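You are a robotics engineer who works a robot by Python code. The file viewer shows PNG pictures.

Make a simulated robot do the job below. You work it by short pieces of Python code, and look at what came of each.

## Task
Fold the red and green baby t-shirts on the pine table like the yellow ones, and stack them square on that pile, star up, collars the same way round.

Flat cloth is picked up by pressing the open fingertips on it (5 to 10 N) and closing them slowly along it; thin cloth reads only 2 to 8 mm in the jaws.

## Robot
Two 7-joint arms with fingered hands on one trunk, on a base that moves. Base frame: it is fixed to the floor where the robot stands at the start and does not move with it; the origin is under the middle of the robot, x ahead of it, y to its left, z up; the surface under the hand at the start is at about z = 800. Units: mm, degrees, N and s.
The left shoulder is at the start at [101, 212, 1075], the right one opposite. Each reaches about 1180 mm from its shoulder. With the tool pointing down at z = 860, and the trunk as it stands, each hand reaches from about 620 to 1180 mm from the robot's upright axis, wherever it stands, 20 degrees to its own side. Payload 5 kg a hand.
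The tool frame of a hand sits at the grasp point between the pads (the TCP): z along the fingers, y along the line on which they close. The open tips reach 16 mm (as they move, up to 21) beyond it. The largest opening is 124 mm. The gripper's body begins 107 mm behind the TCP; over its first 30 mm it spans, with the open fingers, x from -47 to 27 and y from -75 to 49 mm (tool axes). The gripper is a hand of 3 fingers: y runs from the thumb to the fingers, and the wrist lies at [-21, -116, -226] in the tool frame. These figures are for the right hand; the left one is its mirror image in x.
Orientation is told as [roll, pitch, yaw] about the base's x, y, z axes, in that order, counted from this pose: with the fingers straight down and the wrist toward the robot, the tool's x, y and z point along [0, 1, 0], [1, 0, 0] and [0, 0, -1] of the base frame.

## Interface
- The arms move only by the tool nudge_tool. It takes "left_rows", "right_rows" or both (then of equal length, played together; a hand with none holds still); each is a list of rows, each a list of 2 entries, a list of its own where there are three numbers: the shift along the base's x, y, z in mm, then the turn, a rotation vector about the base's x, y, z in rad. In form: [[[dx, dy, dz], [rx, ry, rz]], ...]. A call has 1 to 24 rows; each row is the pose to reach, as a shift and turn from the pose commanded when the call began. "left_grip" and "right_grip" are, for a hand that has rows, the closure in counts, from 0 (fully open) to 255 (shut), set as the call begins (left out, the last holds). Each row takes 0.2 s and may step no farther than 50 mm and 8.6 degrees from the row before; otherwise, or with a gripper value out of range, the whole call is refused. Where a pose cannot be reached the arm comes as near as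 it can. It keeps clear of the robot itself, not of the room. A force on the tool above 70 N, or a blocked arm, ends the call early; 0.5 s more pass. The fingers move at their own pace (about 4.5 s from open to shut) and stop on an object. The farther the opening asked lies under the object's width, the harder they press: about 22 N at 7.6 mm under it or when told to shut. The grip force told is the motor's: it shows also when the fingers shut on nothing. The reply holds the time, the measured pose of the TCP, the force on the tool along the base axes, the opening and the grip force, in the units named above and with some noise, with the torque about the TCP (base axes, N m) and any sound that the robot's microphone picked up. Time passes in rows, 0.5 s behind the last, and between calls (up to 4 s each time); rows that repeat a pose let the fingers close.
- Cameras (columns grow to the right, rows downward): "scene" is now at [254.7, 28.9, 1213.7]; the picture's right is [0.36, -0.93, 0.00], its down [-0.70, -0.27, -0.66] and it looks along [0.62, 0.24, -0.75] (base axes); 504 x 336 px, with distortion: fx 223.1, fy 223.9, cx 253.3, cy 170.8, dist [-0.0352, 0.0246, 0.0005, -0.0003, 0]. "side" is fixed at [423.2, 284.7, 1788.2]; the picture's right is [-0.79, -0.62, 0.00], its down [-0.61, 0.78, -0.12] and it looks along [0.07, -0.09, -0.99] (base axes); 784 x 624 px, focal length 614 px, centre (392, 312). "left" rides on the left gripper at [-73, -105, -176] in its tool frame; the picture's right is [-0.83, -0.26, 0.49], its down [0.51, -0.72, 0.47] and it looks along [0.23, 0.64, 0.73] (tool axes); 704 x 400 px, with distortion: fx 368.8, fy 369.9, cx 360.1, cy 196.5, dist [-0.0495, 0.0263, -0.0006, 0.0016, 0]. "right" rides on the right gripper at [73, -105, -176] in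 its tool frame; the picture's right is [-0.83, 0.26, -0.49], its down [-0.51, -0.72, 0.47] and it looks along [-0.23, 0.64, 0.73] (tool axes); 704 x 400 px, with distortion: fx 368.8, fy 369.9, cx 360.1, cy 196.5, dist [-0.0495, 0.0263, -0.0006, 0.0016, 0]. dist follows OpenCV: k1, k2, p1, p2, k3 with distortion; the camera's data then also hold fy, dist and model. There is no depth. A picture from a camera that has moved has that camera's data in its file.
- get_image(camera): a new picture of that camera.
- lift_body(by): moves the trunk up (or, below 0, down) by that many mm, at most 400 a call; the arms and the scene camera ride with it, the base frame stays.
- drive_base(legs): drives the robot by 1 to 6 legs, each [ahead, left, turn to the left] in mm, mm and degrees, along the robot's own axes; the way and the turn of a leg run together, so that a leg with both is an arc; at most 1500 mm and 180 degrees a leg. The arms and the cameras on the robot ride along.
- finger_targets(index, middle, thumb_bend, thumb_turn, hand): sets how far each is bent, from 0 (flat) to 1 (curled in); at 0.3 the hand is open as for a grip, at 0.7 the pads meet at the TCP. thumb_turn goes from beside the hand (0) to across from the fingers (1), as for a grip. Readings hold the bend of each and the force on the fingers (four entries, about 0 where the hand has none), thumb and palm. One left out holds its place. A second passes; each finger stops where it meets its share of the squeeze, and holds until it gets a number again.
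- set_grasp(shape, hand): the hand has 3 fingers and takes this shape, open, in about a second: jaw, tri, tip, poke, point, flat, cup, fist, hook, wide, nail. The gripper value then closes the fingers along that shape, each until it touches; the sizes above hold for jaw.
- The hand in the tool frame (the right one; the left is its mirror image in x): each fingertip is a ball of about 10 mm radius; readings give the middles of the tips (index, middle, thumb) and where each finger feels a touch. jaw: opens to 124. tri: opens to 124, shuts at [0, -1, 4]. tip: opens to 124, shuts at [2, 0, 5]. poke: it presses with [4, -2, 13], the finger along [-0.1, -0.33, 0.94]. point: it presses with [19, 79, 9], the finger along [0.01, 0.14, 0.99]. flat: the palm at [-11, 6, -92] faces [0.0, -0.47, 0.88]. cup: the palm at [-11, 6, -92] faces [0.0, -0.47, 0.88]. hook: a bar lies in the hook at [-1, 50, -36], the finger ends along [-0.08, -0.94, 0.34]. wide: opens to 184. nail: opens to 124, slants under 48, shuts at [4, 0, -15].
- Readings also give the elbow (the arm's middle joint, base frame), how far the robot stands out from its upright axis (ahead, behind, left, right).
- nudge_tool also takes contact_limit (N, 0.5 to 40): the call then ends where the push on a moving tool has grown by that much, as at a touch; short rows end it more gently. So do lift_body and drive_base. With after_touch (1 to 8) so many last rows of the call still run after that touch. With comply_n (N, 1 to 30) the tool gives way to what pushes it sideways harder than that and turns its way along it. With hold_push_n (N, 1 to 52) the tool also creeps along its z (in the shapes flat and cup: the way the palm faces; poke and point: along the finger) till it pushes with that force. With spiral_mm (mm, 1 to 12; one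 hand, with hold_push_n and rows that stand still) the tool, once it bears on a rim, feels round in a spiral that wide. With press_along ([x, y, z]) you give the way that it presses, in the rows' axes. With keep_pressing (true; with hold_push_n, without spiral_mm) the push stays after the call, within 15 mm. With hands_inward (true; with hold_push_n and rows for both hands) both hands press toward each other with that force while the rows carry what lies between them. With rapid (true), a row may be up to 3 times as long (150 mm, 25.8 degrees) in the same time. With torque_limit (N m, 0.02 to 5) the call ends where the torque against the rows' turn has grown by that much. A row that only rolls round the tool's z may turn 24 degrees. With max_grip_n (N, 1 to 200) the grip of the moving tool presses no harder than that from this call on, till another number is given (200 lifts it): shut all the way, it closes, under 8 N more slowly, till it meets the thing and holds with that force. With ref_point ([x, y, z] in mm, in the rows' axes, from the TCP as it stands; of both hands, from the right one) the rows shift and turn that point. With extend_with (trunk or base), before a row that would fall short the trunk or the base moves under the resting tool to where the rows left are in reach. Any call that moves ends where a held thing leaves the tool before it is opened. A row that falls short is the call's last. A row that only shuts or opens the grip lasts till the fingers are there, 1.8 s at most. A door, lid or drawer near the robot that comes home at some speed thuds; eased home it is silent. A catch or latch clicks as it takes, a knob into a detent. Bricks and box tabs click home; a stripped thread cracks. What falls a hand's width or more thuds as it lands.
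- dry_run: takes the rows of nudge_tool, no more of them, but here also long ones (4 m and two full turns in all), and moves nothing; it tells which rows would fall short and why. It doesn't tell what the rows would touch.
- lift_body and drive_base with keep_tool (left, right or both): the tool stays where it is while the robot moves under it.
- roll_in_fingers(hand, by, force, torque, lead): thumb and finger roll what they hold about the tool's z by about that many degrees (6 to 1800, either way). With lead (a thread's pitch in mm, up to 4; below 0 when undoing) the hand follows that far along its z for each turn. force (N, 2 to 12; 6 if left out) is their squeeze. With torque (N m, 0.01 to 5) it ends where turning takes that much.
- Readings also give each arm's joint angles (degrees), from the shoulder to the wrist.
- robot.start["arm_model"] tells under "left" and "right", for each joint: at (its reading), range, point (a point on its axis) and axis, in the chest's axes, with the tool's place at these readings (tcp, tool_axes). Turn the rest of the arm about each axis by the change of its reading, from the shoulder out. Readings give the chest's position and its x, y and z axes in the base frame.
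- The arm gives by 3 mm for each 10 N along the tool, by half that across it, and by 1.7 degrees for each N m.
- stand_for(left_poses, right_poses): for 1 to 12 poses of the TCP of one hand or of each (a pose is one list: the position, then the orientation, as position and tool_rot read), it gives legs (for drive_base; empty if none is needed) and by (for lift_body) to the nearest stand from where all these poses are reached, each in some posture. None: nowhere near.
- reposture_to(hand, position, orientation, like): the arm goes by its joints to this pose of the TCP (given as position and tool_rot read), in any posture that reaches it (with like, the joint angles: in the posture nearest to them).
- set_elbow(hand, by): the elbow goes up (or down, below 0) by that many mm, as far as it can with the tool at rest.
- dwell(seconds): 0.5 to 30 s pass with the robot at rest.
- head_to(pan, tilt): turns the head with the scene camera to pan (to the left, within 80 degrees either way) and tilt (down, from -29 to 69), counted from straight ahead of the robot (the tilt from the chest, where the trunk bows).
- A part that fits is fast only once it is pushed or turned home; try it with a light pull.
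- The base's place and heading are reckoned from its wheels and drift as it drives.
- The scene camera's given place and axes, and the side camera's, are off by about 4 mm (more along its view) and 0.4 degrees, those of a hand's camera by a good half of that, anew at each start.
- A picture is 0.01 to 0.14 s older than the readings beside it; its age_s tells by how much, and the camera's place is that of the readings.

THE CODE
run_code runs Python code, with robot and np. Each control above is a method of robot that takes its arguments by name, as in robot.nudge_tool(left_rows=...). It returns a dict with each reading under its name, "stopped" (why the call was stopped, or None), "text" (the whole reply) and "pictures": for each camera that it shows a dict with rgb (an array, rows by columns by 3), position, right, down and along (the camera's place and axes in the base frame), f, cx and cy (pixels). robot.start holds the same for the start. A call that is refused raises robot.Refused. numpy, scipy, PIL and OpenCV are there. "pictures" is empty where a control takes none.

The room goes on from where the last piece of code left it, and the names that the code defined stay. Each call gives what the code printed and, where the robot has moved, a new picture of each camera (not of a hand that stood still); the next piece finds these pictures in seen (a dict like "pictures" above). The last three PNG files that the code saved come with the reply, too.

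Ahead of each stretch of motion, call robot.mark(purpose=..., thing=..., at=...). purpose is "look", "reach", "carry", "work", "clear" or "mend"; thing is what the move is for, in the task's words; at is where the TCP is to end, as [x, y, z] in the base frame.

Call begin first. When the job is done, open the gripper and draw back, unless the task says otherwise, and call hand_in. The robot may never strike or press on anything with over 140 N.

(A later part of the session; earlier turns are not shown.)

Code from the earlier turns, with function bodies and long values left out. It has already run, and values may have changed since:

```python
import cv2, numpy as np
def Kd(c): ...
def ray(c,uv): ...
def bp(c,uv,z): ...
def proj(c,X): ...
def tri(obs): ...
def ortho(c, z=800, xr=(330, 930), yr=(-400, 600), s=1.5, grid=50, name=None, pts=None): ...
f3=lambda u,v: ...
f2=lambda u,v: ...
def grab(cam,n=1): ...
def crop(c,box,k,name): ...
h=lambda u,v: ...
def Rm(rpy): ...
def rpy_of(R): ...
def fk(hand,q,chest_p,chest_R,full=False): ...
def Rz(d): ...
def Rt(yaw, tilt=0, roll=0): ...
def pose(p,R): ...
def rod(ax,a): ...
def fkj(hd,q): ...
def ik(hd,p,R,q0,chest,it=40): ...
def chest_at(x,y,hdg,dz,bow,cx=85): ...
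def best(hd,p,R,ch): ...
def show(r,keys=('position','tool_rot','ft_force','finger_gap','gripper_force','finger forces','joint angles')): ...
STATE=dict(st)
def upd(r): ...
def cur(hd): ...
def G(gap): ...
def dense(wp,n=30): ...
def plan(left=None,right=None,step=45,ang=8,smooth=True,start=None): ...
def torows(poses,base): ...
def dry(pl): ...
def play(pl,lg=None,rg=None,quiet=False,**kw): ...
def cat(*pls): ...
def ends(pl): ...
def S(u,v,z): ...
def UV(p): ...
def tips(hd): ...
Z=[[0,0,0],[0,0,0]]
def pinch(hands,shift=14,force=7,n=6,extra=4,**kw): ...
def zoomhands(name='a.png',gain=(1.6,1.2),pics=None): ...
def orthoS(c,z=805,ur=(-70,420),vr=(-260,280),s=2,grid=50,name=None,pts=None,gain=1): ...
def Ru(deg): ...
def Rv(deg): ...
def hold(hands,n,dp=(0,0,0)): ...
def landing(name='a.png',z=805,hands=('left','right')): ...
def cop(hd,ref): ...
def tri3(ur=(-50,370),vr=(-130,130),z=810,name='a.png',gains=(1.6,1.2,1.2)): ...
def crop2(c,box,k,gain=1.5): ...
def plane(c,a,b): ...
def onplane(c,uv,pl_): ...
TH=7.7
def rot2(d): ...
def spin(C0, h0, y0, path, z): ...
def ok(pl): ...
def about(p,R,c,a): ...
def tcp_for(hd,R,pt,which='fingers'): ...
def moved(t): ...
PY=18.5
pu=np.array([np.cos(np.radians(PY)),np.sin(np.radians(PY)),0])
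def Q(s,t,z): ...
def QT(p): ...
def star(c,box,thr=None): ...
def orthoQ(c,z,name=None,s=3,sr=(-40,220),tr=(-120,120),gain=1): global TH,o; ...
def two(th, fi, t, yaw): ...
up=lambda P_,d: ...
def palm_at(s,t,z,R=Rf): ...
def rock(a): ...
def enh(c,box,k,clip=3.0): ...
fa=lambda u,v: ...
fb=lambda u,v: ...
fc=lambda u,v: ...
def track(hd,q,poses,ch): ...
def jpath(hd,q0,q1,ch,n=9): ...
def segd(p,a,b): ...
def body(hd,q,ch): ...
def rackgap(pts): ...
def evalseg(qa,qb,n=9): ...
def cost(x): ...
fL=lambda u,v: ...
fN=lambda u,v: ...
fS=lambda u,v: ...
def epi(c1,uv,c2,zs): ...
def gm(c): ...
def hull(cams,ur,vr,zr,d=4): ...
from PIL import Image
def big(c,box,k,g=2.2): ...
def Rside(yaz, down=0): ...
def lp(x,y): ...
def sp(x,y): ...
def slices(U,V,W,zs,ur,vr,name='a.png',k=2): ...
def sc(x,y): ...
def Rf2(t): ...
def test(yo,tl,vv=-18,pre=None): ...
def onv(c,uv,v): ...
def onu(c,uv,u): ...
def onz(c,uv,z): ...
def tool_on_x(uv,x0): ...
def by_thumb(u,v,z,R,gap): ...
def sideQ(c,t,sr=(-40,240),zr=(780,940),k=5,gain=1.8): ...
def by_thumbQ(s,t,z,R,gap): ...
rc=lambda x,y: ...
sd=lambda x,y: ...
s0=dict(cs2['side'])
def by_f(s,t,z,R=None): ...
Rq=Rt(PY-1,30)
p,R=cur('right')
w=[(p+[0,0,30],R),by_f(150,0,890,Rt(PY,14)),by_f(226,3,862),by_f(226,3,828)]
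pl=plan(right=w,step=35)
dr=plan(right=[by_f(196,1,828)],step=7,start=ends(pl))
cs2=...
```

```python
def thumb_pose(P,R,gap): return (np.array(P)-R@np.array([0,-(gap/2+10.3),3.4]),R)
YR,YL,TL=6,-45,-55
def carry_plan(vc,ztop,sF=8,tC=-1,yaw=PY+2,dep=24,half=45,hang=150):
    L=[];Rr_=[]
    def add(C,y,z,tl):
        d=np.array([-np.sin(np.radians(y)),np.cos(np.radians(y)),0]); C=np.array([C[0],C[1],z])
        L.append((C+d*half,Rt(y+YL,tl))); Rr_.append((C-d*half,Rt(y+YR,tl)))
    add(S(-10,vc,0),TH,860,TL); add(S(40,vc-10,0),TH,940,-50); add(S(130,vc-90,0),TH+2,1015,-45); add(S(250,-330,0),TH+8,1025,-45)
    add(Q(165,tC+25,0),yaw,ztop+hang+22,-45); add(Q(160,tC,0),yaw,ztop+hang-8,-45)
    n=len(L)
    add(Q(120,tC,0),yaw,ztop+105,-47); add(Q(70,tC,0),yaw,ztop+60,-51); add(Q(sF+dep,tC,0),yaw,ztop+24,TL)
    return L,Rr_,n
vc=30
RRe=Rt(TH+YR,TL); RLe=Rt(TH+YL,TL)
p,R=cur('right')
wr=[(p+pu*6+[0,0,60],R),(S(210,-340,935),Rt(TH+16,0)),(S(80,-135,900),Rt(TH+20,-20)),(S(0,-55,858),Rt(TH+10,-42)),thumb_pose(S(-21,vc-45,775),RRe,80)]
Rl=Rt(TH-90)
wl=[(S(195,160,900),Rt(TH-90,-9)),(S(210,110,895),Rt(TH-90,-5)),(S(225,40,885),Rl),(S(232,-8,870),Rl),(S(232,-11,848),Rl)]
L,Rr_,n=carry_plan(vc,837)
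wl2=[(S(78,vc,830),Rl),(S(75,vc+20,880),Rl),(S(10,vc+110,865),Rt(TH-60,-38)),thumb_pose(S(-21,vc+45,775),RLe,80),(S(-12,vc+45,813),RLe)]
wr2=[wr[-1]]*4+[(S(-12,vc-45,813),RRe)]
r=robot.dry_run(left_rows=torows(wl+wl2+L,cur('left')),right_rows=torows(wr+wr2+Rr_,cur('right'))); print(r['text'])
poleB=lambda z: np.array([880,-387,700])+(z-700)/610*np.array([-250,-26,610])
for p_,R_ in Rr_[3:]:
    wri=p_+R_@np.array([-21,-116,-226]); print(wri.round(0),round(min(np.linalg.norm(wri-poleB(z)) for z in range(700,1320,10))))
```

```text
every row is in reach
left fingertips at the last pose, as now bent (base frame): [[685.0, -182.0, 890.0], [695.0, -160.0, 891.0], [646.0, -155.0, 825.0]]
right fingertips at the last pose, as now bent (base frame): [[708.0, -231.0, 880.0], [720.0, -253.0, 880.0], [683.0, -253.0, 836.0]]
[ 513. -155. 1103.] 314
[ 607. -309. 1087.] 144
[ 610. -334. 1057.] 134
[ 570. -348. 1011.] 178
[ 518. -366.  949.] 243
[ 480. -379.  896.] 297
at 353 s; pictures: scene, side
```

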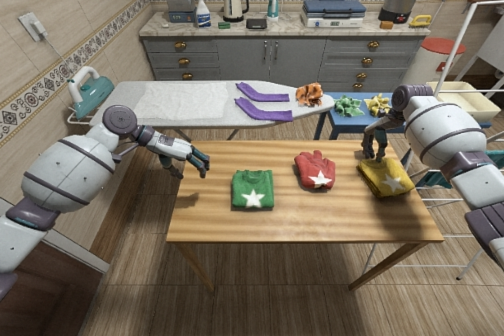

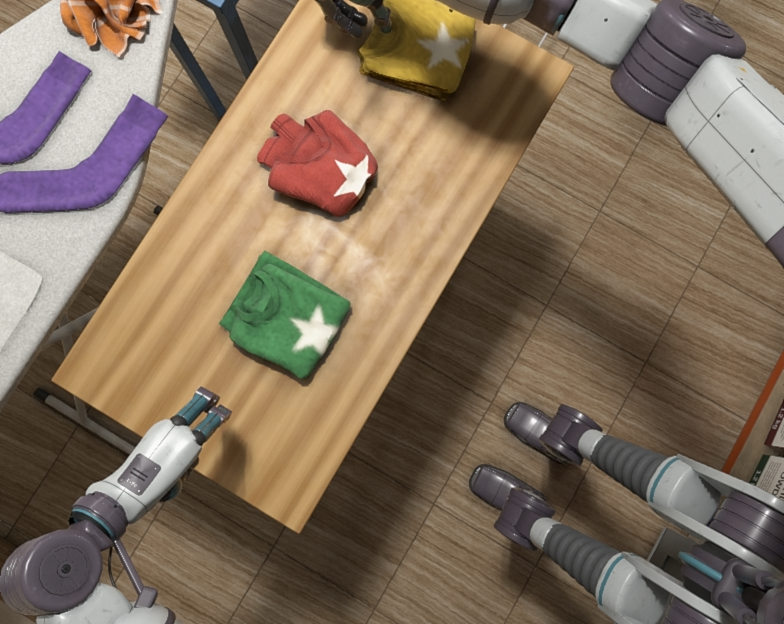

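```python
pl=plan(left=wl,right=wr,step=42,ang=8)
print(len(pl['left']))
if ok(pl):
    robot.mark(purpose='reach',thing='green t-shirt',at=wr[-1][0].round().tolist())
    r=play(pl,lg=G(82),rg=G(80))
    print(UV(tips('right')).round(0).tolist(),tips('right')[:,2].round(0),UV(tips('left')).round(0).tolist(),tips('left')[:,2].round(0))
    landing(hands=('left',),z=828)
```

```text
17
dry: every row is in reach
left fingertips at the last pose, as now bent (base frame): [[654.0, 272.0, 843.0], [679.0, 274.0, 843.0], [652.0, 352.0, 844.0]]
right fingertips at the last pose, as now bent (base frame): [[449.0, 292.0, 838.0], [455.0, 268.0, 837.0], [419.0, 276.0, 793.0]]
t 358.0 stopped None
  left position=[657.6, 310.9, 847.5] tool_rot=[-0.2, -0.2, -82.5] ft_force=[-0.4, -0.1, -0.5] finger_gap=79.7 gripper_force=0.0 finger forces=[0.0, 0.1, 0.0, 0.1, 0.1, 0.1] joint angles=[58.1, 23.8, -45.9, 87.5, 72.4, -77.3, -49.5]
  right position=[432.5, 280.1, 817.4] tool_rot=[0.4, -55.1, 13.3] ft_force=[0.2, -0.8, -0.6] finger_gap=80.6 gripper_force=0.1 finger forces=[0.1, 0.0, 0.1, 0.0, 0.1, 0.0] joint angles=[-1.9, 24.5, -45.2, 119.0, -92.3, -44.2, 94.9]
[[35.0, 1.0], [39.0, -24.0], [-20.0, -14.0]] [855. 855. 773.] [[224.0, -61.0], [248.0, -61.0], [232.0, 42.0]] [843. 842. 843.]
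left [[224.0, -61.0], [248.0, -61.0], [232.0, 42.0]] [843. 842. 843.]
at 358 s; pictures: scene, right, left, side, a.png
```

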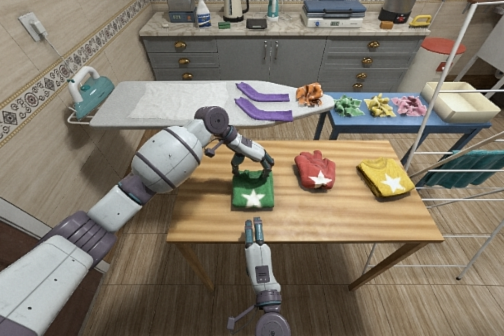

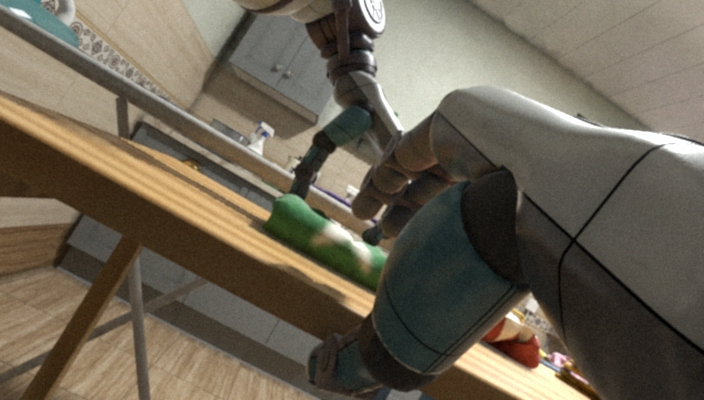

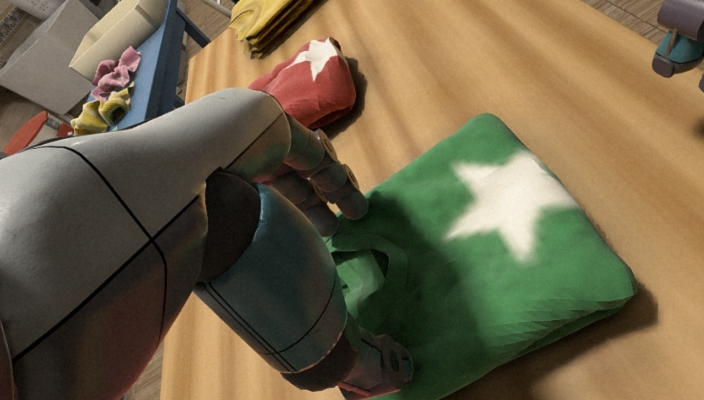

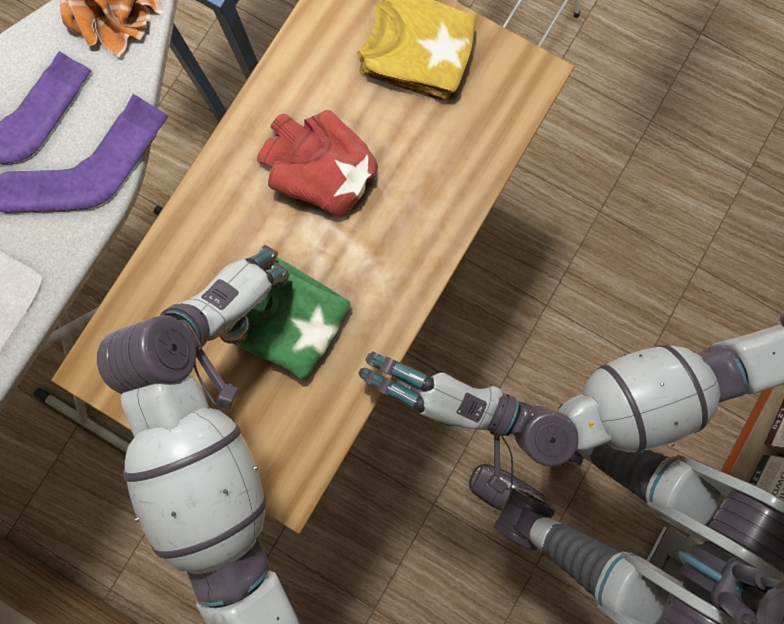

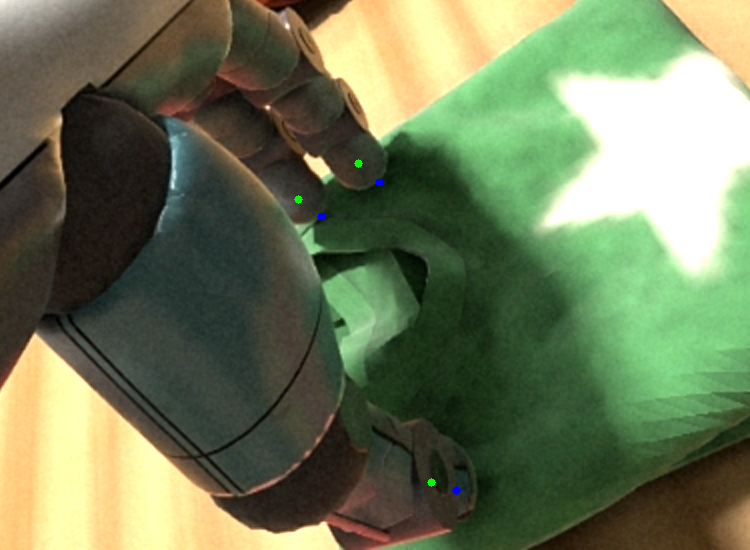

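```python
pl=plan(left=[(S(231,-10,827),Rl)],step=12)
if ok(pl):
    robot.mark(purpose='carry',thing='green t-shirt',at=S(77,36,822).round().tolist())
    play(pl,quiet=True)
    r=upd(robot.nudge_tool(left_rows=[Z]*4,hold_push_n=3.5)); show(r)
    zl=cur('left')[0][2]
    pl=plan(left=[(S(78,36,zl),Rl)],step=15)
    if ok(pl): r=play(pl,hold_push_n=3.5)
    cs={k:grab(k,4) for k in ['scene','side','left','right']}
    Image.fromarray(np.hstack([orthoS(cs[k],820,ur=(-80,180),vr=(-70,130),s=3,gain=g_,grid=20) for k,g_ in (('side',1.7),('scene',1.9),('left',1.7))])).save('a.png')
    Image.fromarray(big(cs['right'],(100,100,480,400),3.4,1.9)).save('b.png')
```

```text
dry: every row is in reach
left fingertips at the last pose, as now bent (base frame): [[654.0, 261.0, 822.0], [679.0, 265.0, 823.0], [649.0, 364.0, 824.0]]
t 360.0 stopped None
  left position=[655.9, 312.1, 822.2] tool_rot=[0.3, 0.2, -82.0] ft_force=[-0.5, 0.2, 1.1] finger_gap=79.7 gripper_force=0.0 finger forces=[0.1, 0.1, 0.1, 0.0, 0.1, 0.1] joint angles=[56.8, 23.6, -46.5, 86.4, 71.0, -75.5, -50.6]
  right position=[432.5, 279.6, 817.4] tool_rot=[0.4, -55.0, 13.4] ft_force=[0.3, -0.4, -0.4] finger_gap=80.6 gripper_force=0.1 finger forces=[0.1, 0.0, 0.0, 0.0, 0.0, 0.0] joint angles=[-1.8, 24.7, -45.2, 119.0, -92.0, -44.2, 94.8]
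dry: every row is in reach
left fingertips at the last pose, as now bent (base frame): [[496.0, 286.0, 817.0], [521.0, 289.0, 817.0], [492.0, 388.0, 817.0]]
t 362.9 stopped None
  left position=[498.3, 336.1, 821.2] tool_rot=[0.2, -0.3, -82.2] ft_force=[0.5, 0.3, 2.6] finger_gap=82.1 gripper_force=0.2 finger forces=[0.0, 0.1, 0.0, 0.0, 0.0, 0.1] joint angles=[43.4, 36.5, -44.8, 111.2, 69.0, -73.0, -41.9]
  right position=[432.3, 279.6, 817.5] tool_rot=[0.4, -55.1, 13.4] ft_force=[0.1, -0.3, -0.4] finger_gap=80.6 gripper_force=0.0 finger forces=[0.1, 0.0, 0.0, 0.1, 0.0, 0.1] joint angles=[-1.8, 24.7, -45.2, 119.0, -92.0, -44.2, 94.8]
at 363 s; pictures: scene, left, side, a.png, b.png
```

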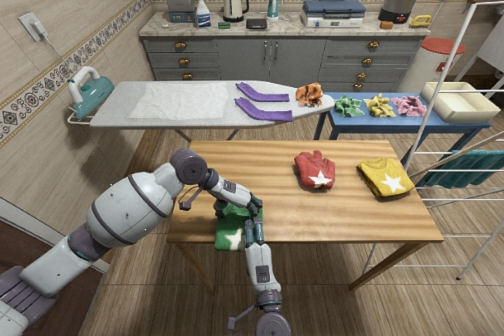

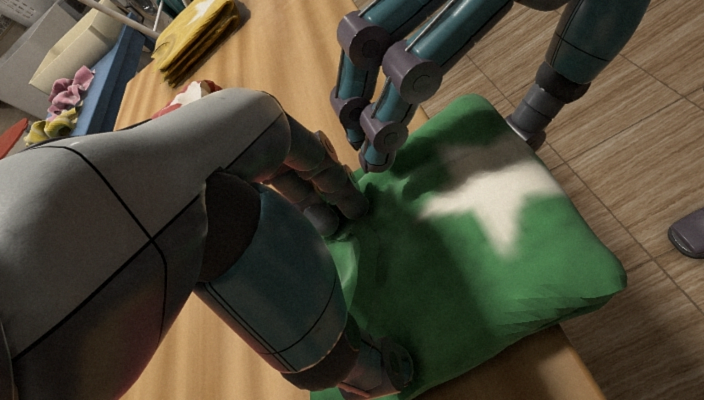

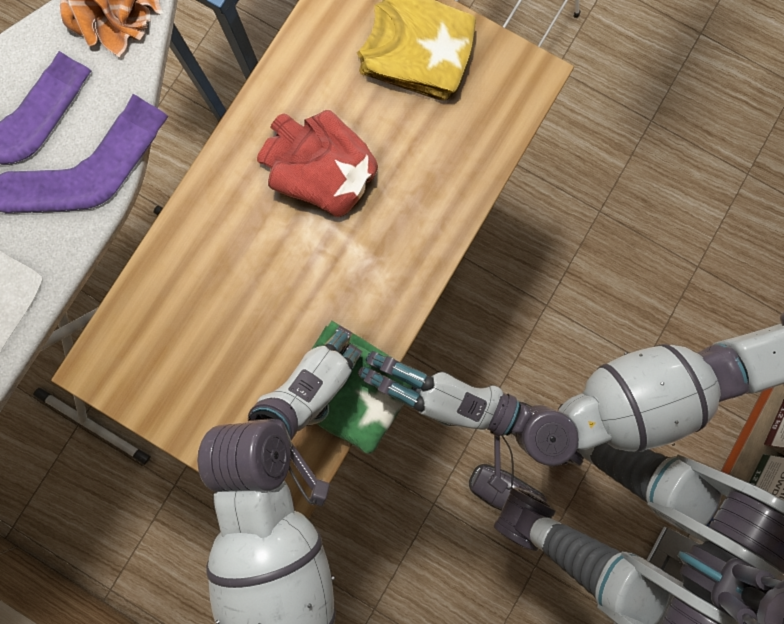

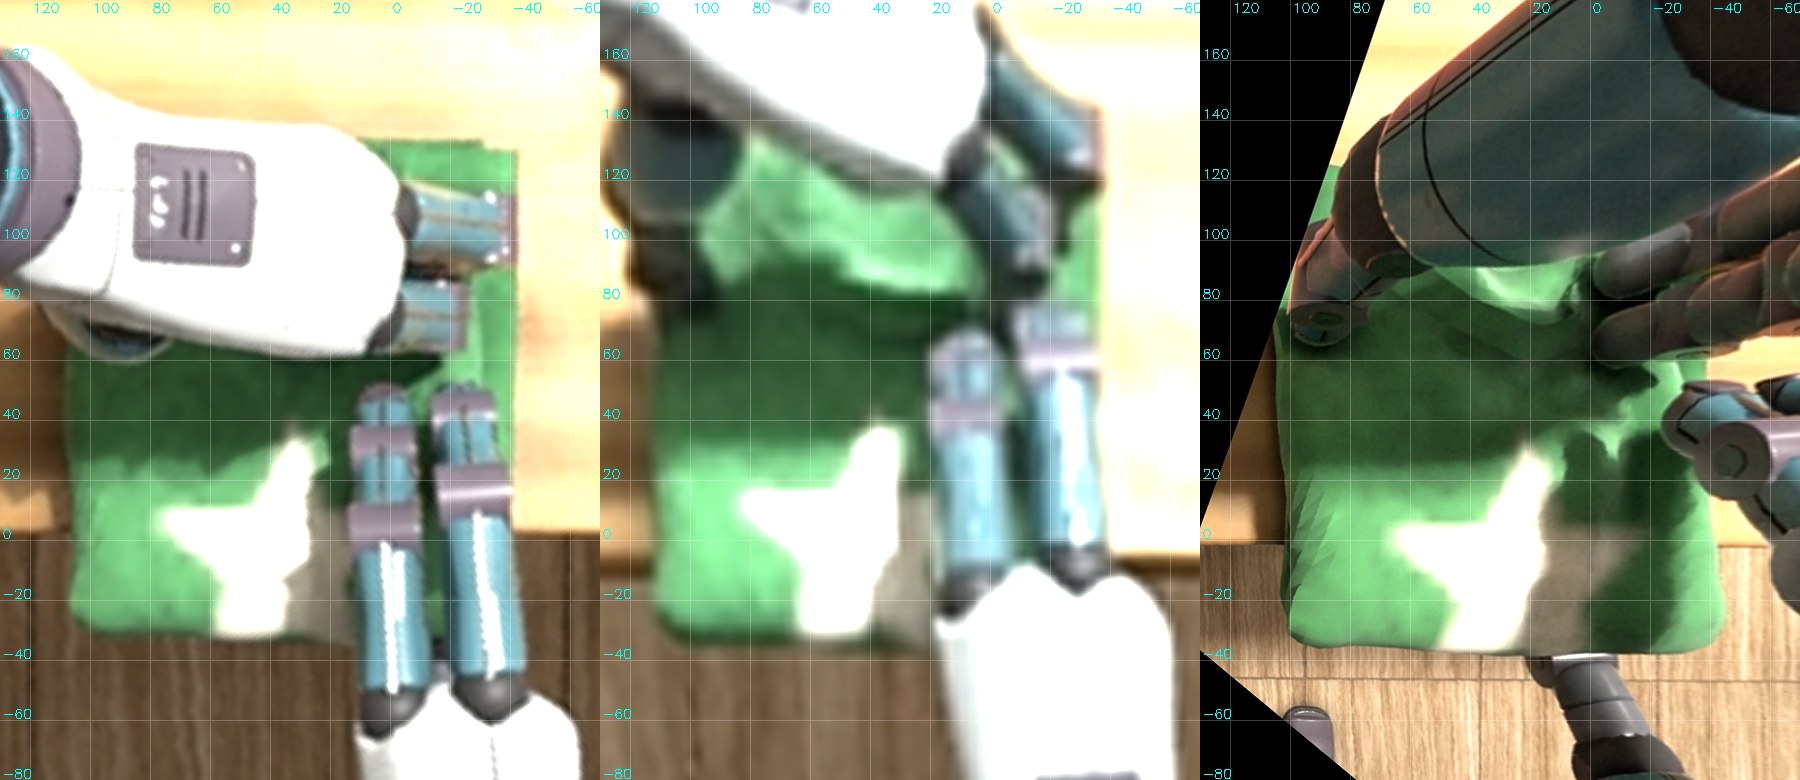

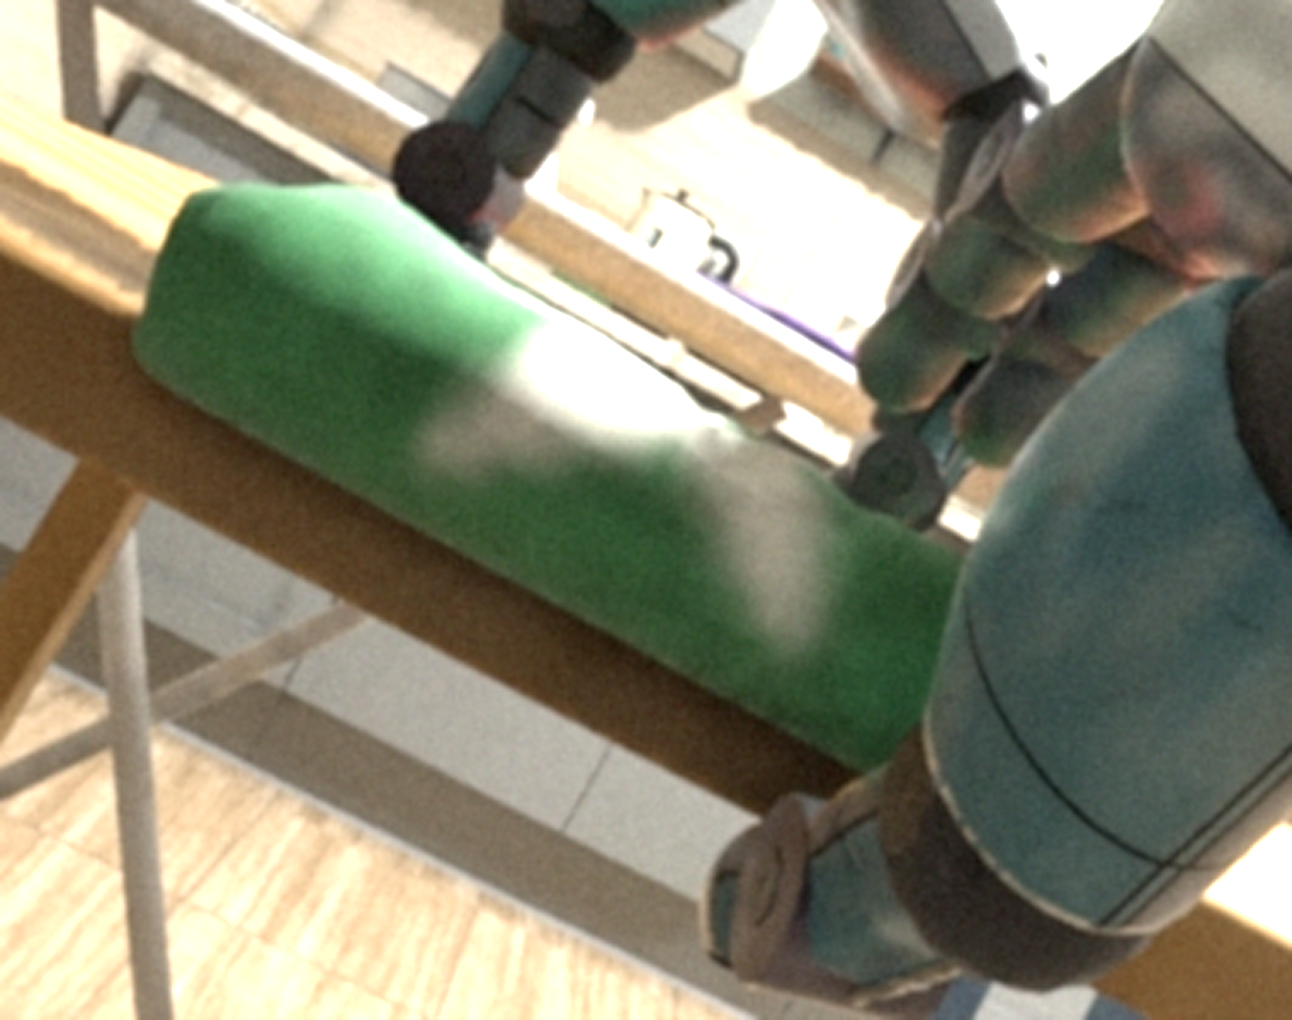

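```python
import inspect
cs=grab('side',4); cc=grab('scene',4)
Image.fromarray(cs['rgb']).resize((1568,1248),Image.BICUBIC).save('a.png')
Image.fromarray(cc['rgb']).resize((1512,1008),Image.BICUBIC).save('b.png')
zoomhands('c.png')
for hd in ('left','right'):
    p,R=cur(hd); print(hd,UV(p).round(1),p[2],UV(tips(hd)).round(0).tolist(),tips(hd)[:,2].round(0),STATE[hd+'_joint angles'] if hd+'_joint angles' in STATE else None)
print(YL,YR,TL, Rl, RLe, RRe)
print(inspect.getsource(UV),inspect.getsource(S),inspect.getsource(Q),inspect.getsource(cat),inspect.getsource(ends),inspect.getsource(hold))
```

```text
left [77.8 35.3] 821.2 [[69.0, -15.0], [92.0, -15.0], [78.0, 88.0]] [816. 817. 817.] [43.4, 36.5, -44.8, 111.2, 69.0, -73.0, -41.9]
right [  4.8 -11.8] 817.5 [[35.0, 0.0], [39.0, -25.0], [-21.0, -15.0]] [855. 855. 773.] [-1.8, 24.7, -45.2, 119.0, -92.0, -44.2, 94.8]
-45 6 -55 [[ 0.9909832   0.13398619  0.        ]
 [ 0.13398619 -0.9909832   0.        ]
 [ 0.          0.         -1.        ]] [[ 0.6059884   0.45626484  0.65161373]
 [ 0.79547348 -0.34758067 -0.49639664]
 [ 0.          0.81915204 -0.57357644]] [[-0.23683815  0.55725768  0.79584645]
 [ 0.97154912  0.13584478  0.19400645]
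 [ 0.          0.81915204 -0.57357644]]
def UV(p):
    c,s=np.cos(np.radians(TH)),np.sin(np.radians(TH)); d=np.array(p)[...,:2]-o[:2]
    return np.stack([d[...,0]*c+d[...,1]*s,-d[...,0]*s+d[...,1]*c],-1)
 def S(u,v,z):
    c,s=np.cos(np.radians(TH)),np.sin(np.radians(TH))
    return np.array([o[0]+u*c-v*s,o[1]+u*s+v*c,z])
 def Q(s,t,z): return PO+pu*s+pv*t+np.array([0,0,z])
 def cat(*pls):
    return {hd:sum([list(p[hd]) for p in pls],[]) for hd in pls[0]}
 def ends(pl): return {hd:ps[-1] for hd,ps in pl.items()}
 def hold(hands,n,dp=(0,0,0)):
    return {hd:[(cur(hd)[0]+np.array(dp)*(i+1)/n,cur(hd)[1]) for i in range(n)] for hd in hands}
at 363 s; pictures: a.png, b.png, c.png
```

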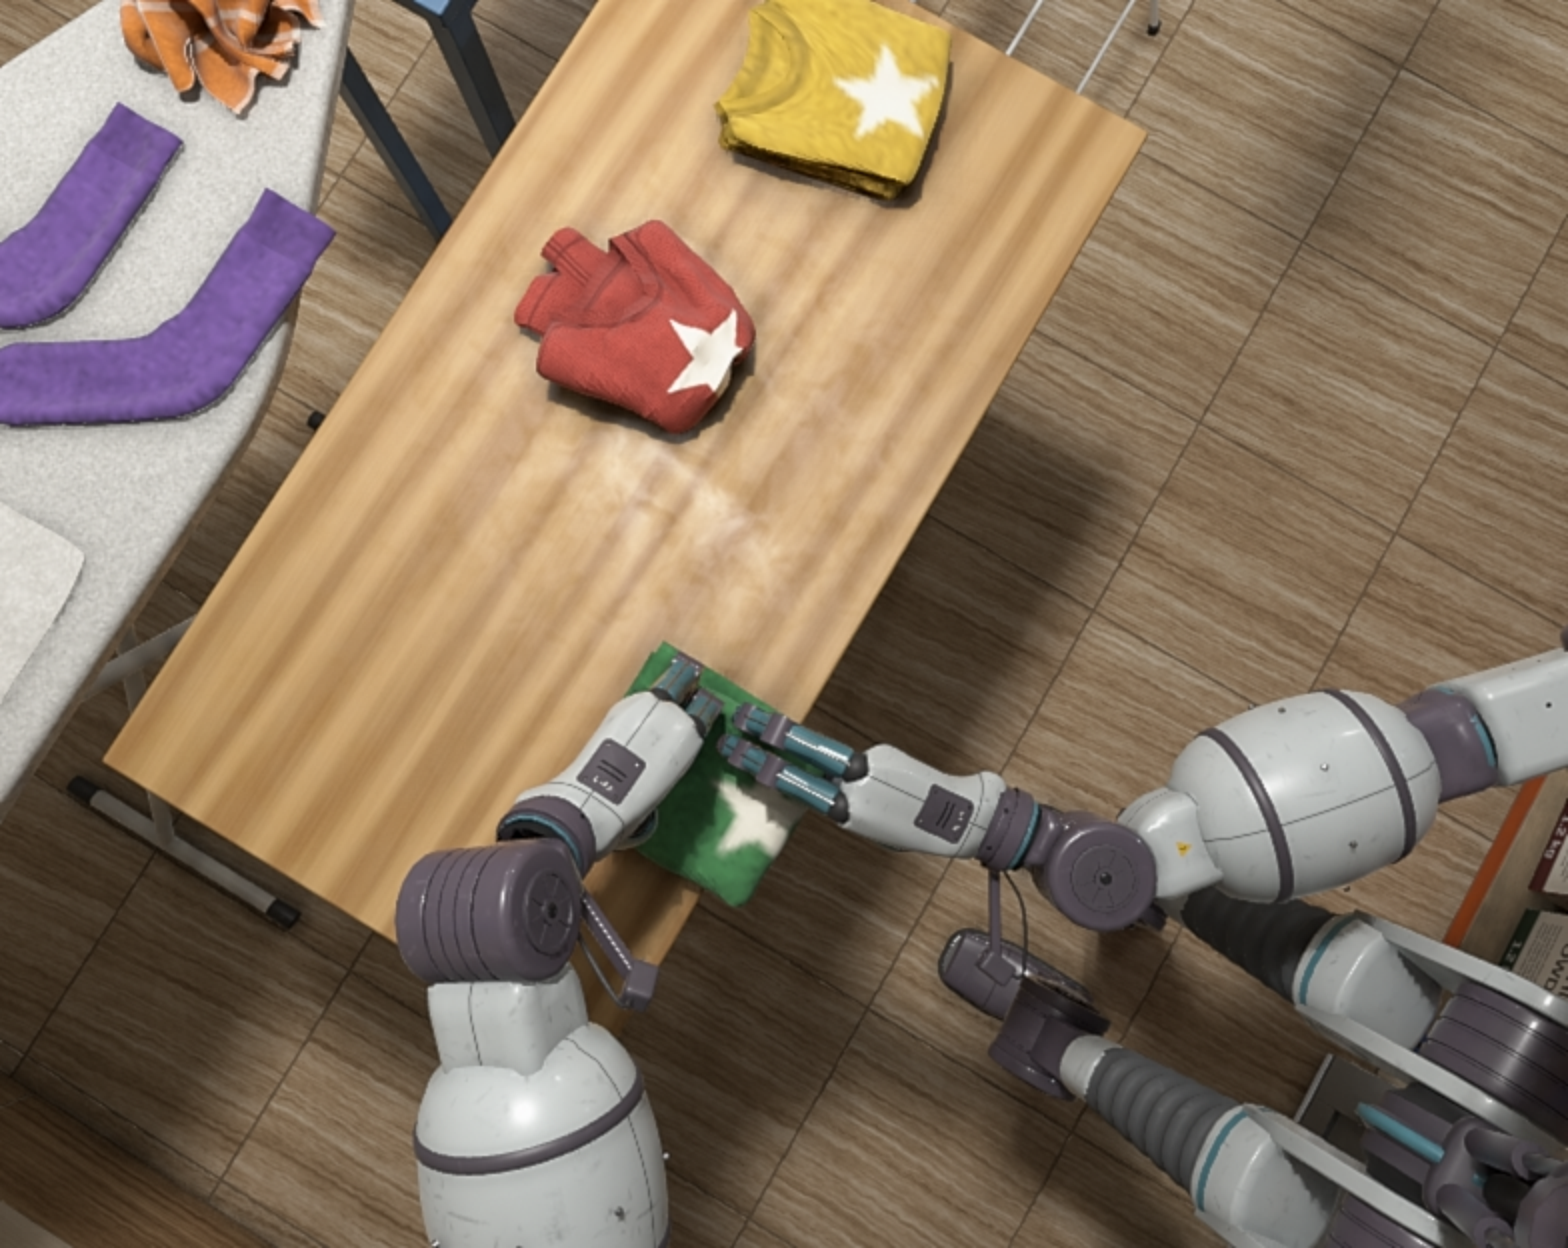

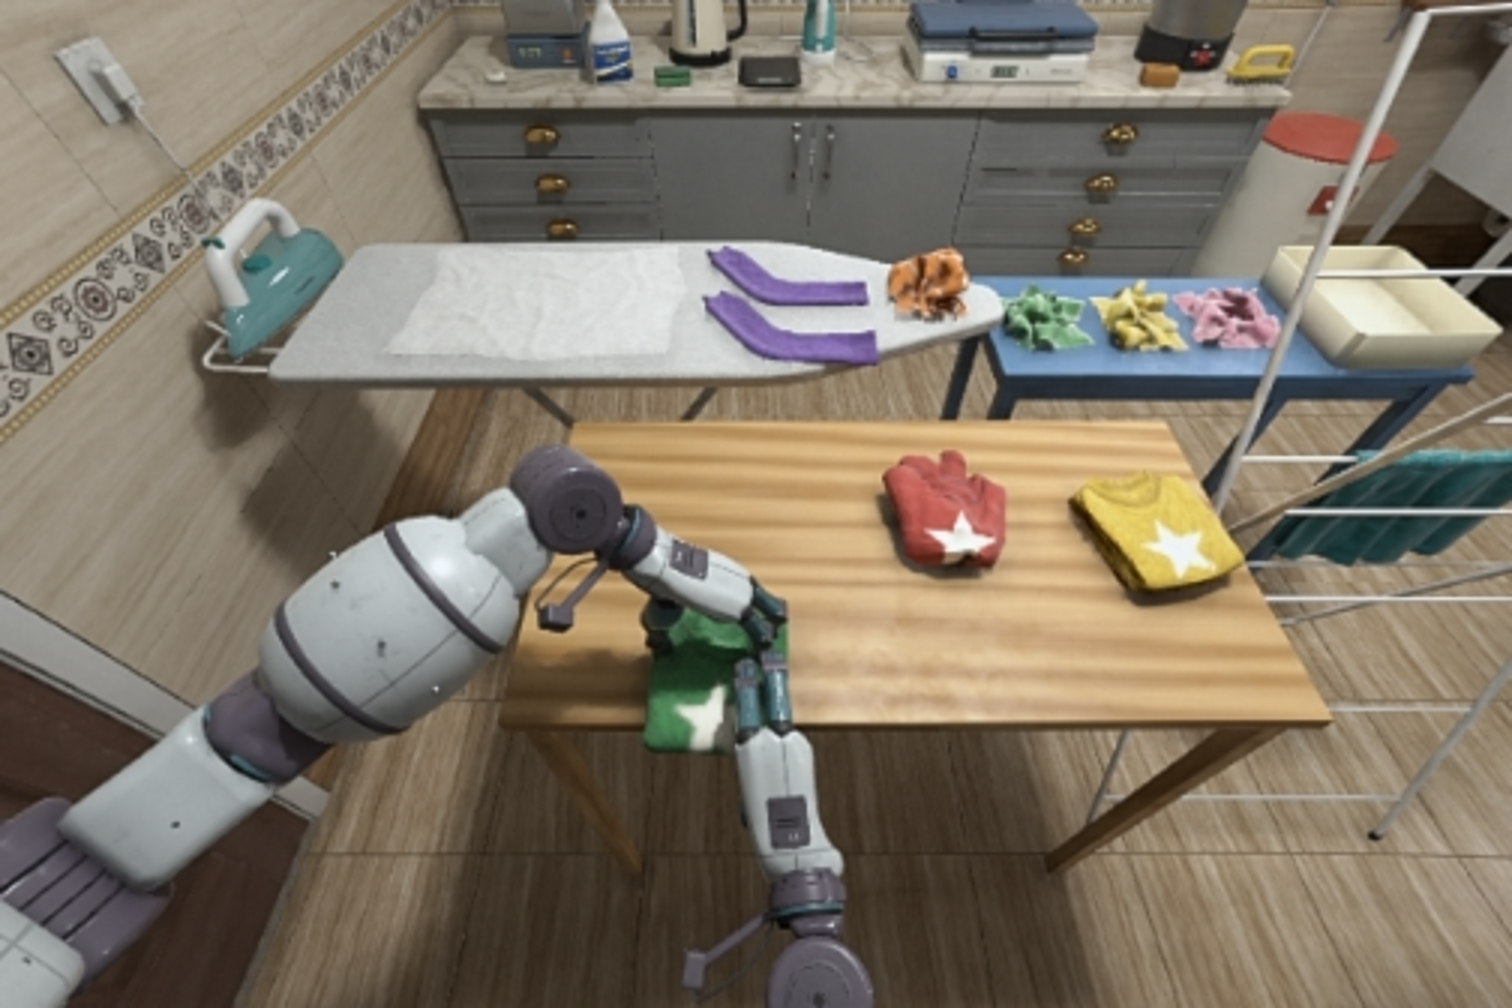

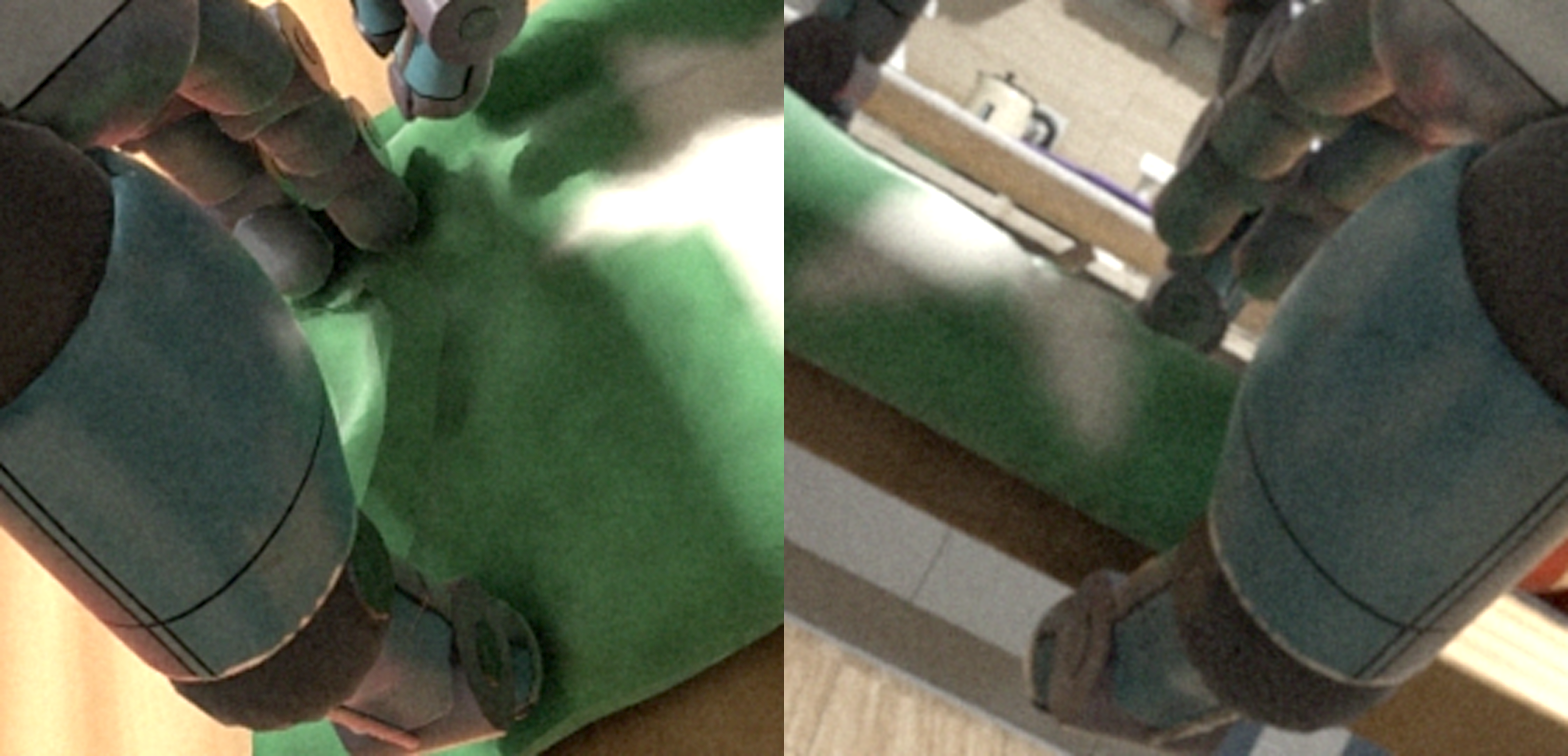

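```python
W=[(S(75,50,880),Rl),(S(10,140,865),Rt(TH-60,-38)),thumb_pose(S(-21,75,775),RLe,80)]
pl=plan(left=W)
for p,R in pl['left']:
    T=p+np.array(STATE['left_fingertips'])@R.T
    print(UV(p).round(0),round(p[2]),UV(T).round(0).tolist(),T[:,2].round(0))
print(ok(pl))
```

```text
[76. 46.] 861 [[67.0, -4.0], [90.0, -5.0], [76.0, 98.0]] [856. 857. 857.]
[67. 60.] 876 [[61.0, 10.0], [84.0, 10.0], [65.0, 112.0]] [874. 875. 869.]
[59. 72.] 876 [[57.0, 21.0], [79.0, 24.0], [53.0, 123.0]] [878. 880. 864.]
[49. 86.] 874 [[51.0, 35.0], [73.0, 39.0], [40.0, 134.0]] [881. 883. 857.]
[39. 99.] 872 [[44.0, 50.0], [66.0, 56.0], [27.0, 145.0]] [884. 886. 849.]
[ 29. 113.] 869 [[38.0, 66.0], [59.0, 74.0], [14.0, 155.0]] [887. 888. 842.]
[ 20. 124.] 867 [[32.0, 80.0], [52.0, 89.0], [2.0, 162.0]] [889. 890. 835.]
[ 13. 128.] 862 [[27.0, 88.0], [47.0, 99.0], [-7.0, 162.0]] [889. 890. 827.]
[  6. 111.] 849 [[21.0, 74.0], [40.0, 87.0], [-14.0, 140.0]] [879. 880. 809.]
[ 2. 84.] 833 [[18.0, 50.0], [36.0, 65.0], [-18.0, 108.0]] [868. 869. 791.]
[-3. 57.] 818 [[15.0, 27.0], [31.0, 44.0], [-22.0, 75.0]] [856. 857. 773.]
dry: every row is in reach
left fingertips at the last pose, as now bent (base frame): [[437.0, 320.0, 854.0], [451.0, 339.0, 856.0], [395.0, 363.0, 772.0]]
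True
at 363 s; pictures: scene, side
```

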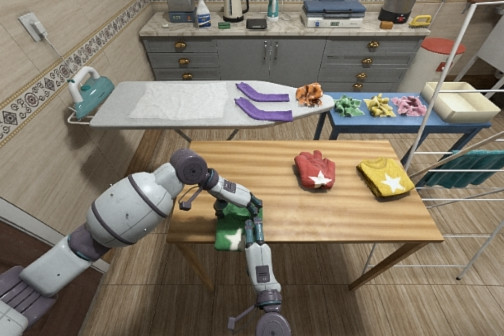

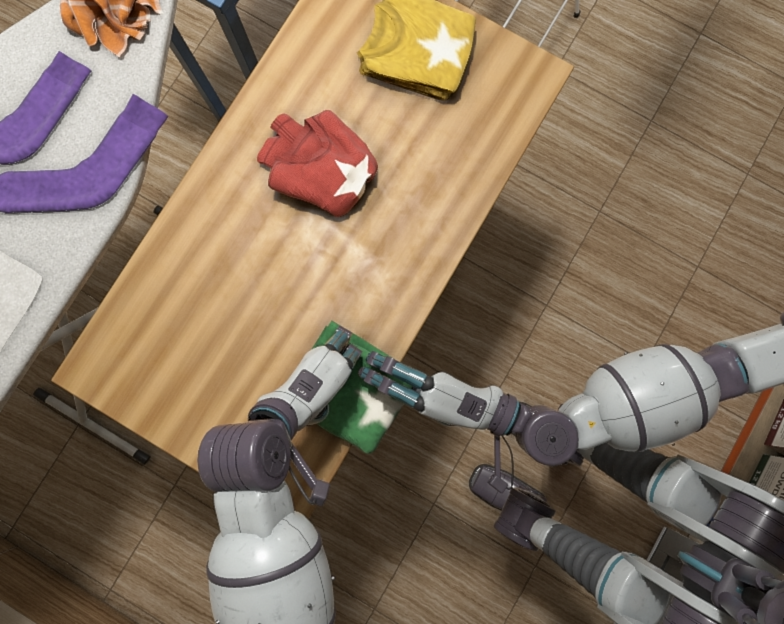

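```python
W=[(S(75,50,880),Rl),(S(5,135,860),Rt(TH-60,-38)),thumb_pose(S(-30,135,772),RLe,82),thumb_pose(S(-21,76,774),RLe,82)]
pl=plan(left=W)
for p,R in pl['left']:
    T=p+np.array(STATE['left_fingertips'])@R.T
    print(UV(p).round(0),round(p[2]),UV(T).round(0).tolist(),T[:,2].round(0))
if ok(pl):
    robot.mark(purpose='reach',thing='green t-shirt',at=W[-1][0].round().tolist())
    r=play(pl)
    zoomhands('a.png'); cs=grab('side',3); orthoS(cs,815,ur=(-120,220),vr=(-130,200),s=3,name='b.png')
```

```text
[76. 46.] 863 [[67.0, -4.0], [90.0, -5.0], [75.0, 98.0]] [858. 858. 859.]
[66. 60.] 876 [[60.0, 10.0], [83.0, 10.0], [64.0, 112.0]] [874. 875. 868.]
[57. 72.] 875 [[55.0, 21.0], [78.0, 24.0], [50.0, 123.0]] [877. 879. 862.]
[46. 85.] 872 [[48.0, 35.0], [70.0, 40.0], [36.0, 134.0]] [880. 881. 854.]
[35. 99.] 869 [[41.0, 50.0], [62.0, 56.0], [22.0, 144.0]] [882. 884. 845.]
[ 24. 112.] 865 [[33.0, 65.0], [54.0, 74.0], [8.0, 153.0]] [884. 885. 837.]
[ 14. 123.] 862 [[26.0, 79.0], [47.0, 90.0], [-4.0, 160.0]] [885. 886. 829.]
[  5. 130.] 855 [[19.0, 90.0], [39.0, 102.0], [-15.0, 162.0]] [883. 884. 818.]
[ -2. 127.] 841 [[14.0, 90.0], [32.0, 104.0], [-22.0, 154.0]] [872. 873. 800.]
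[ -7. 120.] 826 [[10.0, 88.0], [27.0, 103.0], [-27.0, 142.0]] [862. 863. 783.]
[ -9. 100.] 817 [[9.0, 70.0], [25.0, 87.0], [-28.0, 118.0]] [854. 855. 771.]
[-2. 57.] 818 [[15.0, 28.0], [31.0, 44.0], [-21.0, 76.0]] [856. 857. 773.]
dry: every row is in reach
left fingertips at the last pose, as now bent (base frame): [[437.0, 321.0, 854.0], [452.0, 340.0, 856.0], [395.0, 364.0, 771.0]]
t 366.2 stopped None
  left position=[416.5, 348.0, 816.2] tool_rot=[0.1, -54.7, -37.5] ft_force=[-0.5, -0.6, 0.2] finger_gap=82.3 gripper_force=0.1 finger forces=[0.0, 0.0, 0.0, 0.0, 0.1, 0.0] joint angles=[-11.1, 19.7, -7.5, 118.0, 113.0, -30.1, -100.2]
  right position=[432.5, 279.6, 817.8] tool_rot=[0.4, -55.1, 13.4] ft_force=[0.2, -0.6, -0.4] finger_gap=80.6 gripper_force=0.0 finger forces=[0.0, 0.0, 0.0, 0.0, 0.0, 0.1] joint angles=[-1.8, 24.6, -45.1, 119.2, -91.9, -44.1, 94.5]
at 366 s; pictures: scene, left, side, a.png, b.png
```

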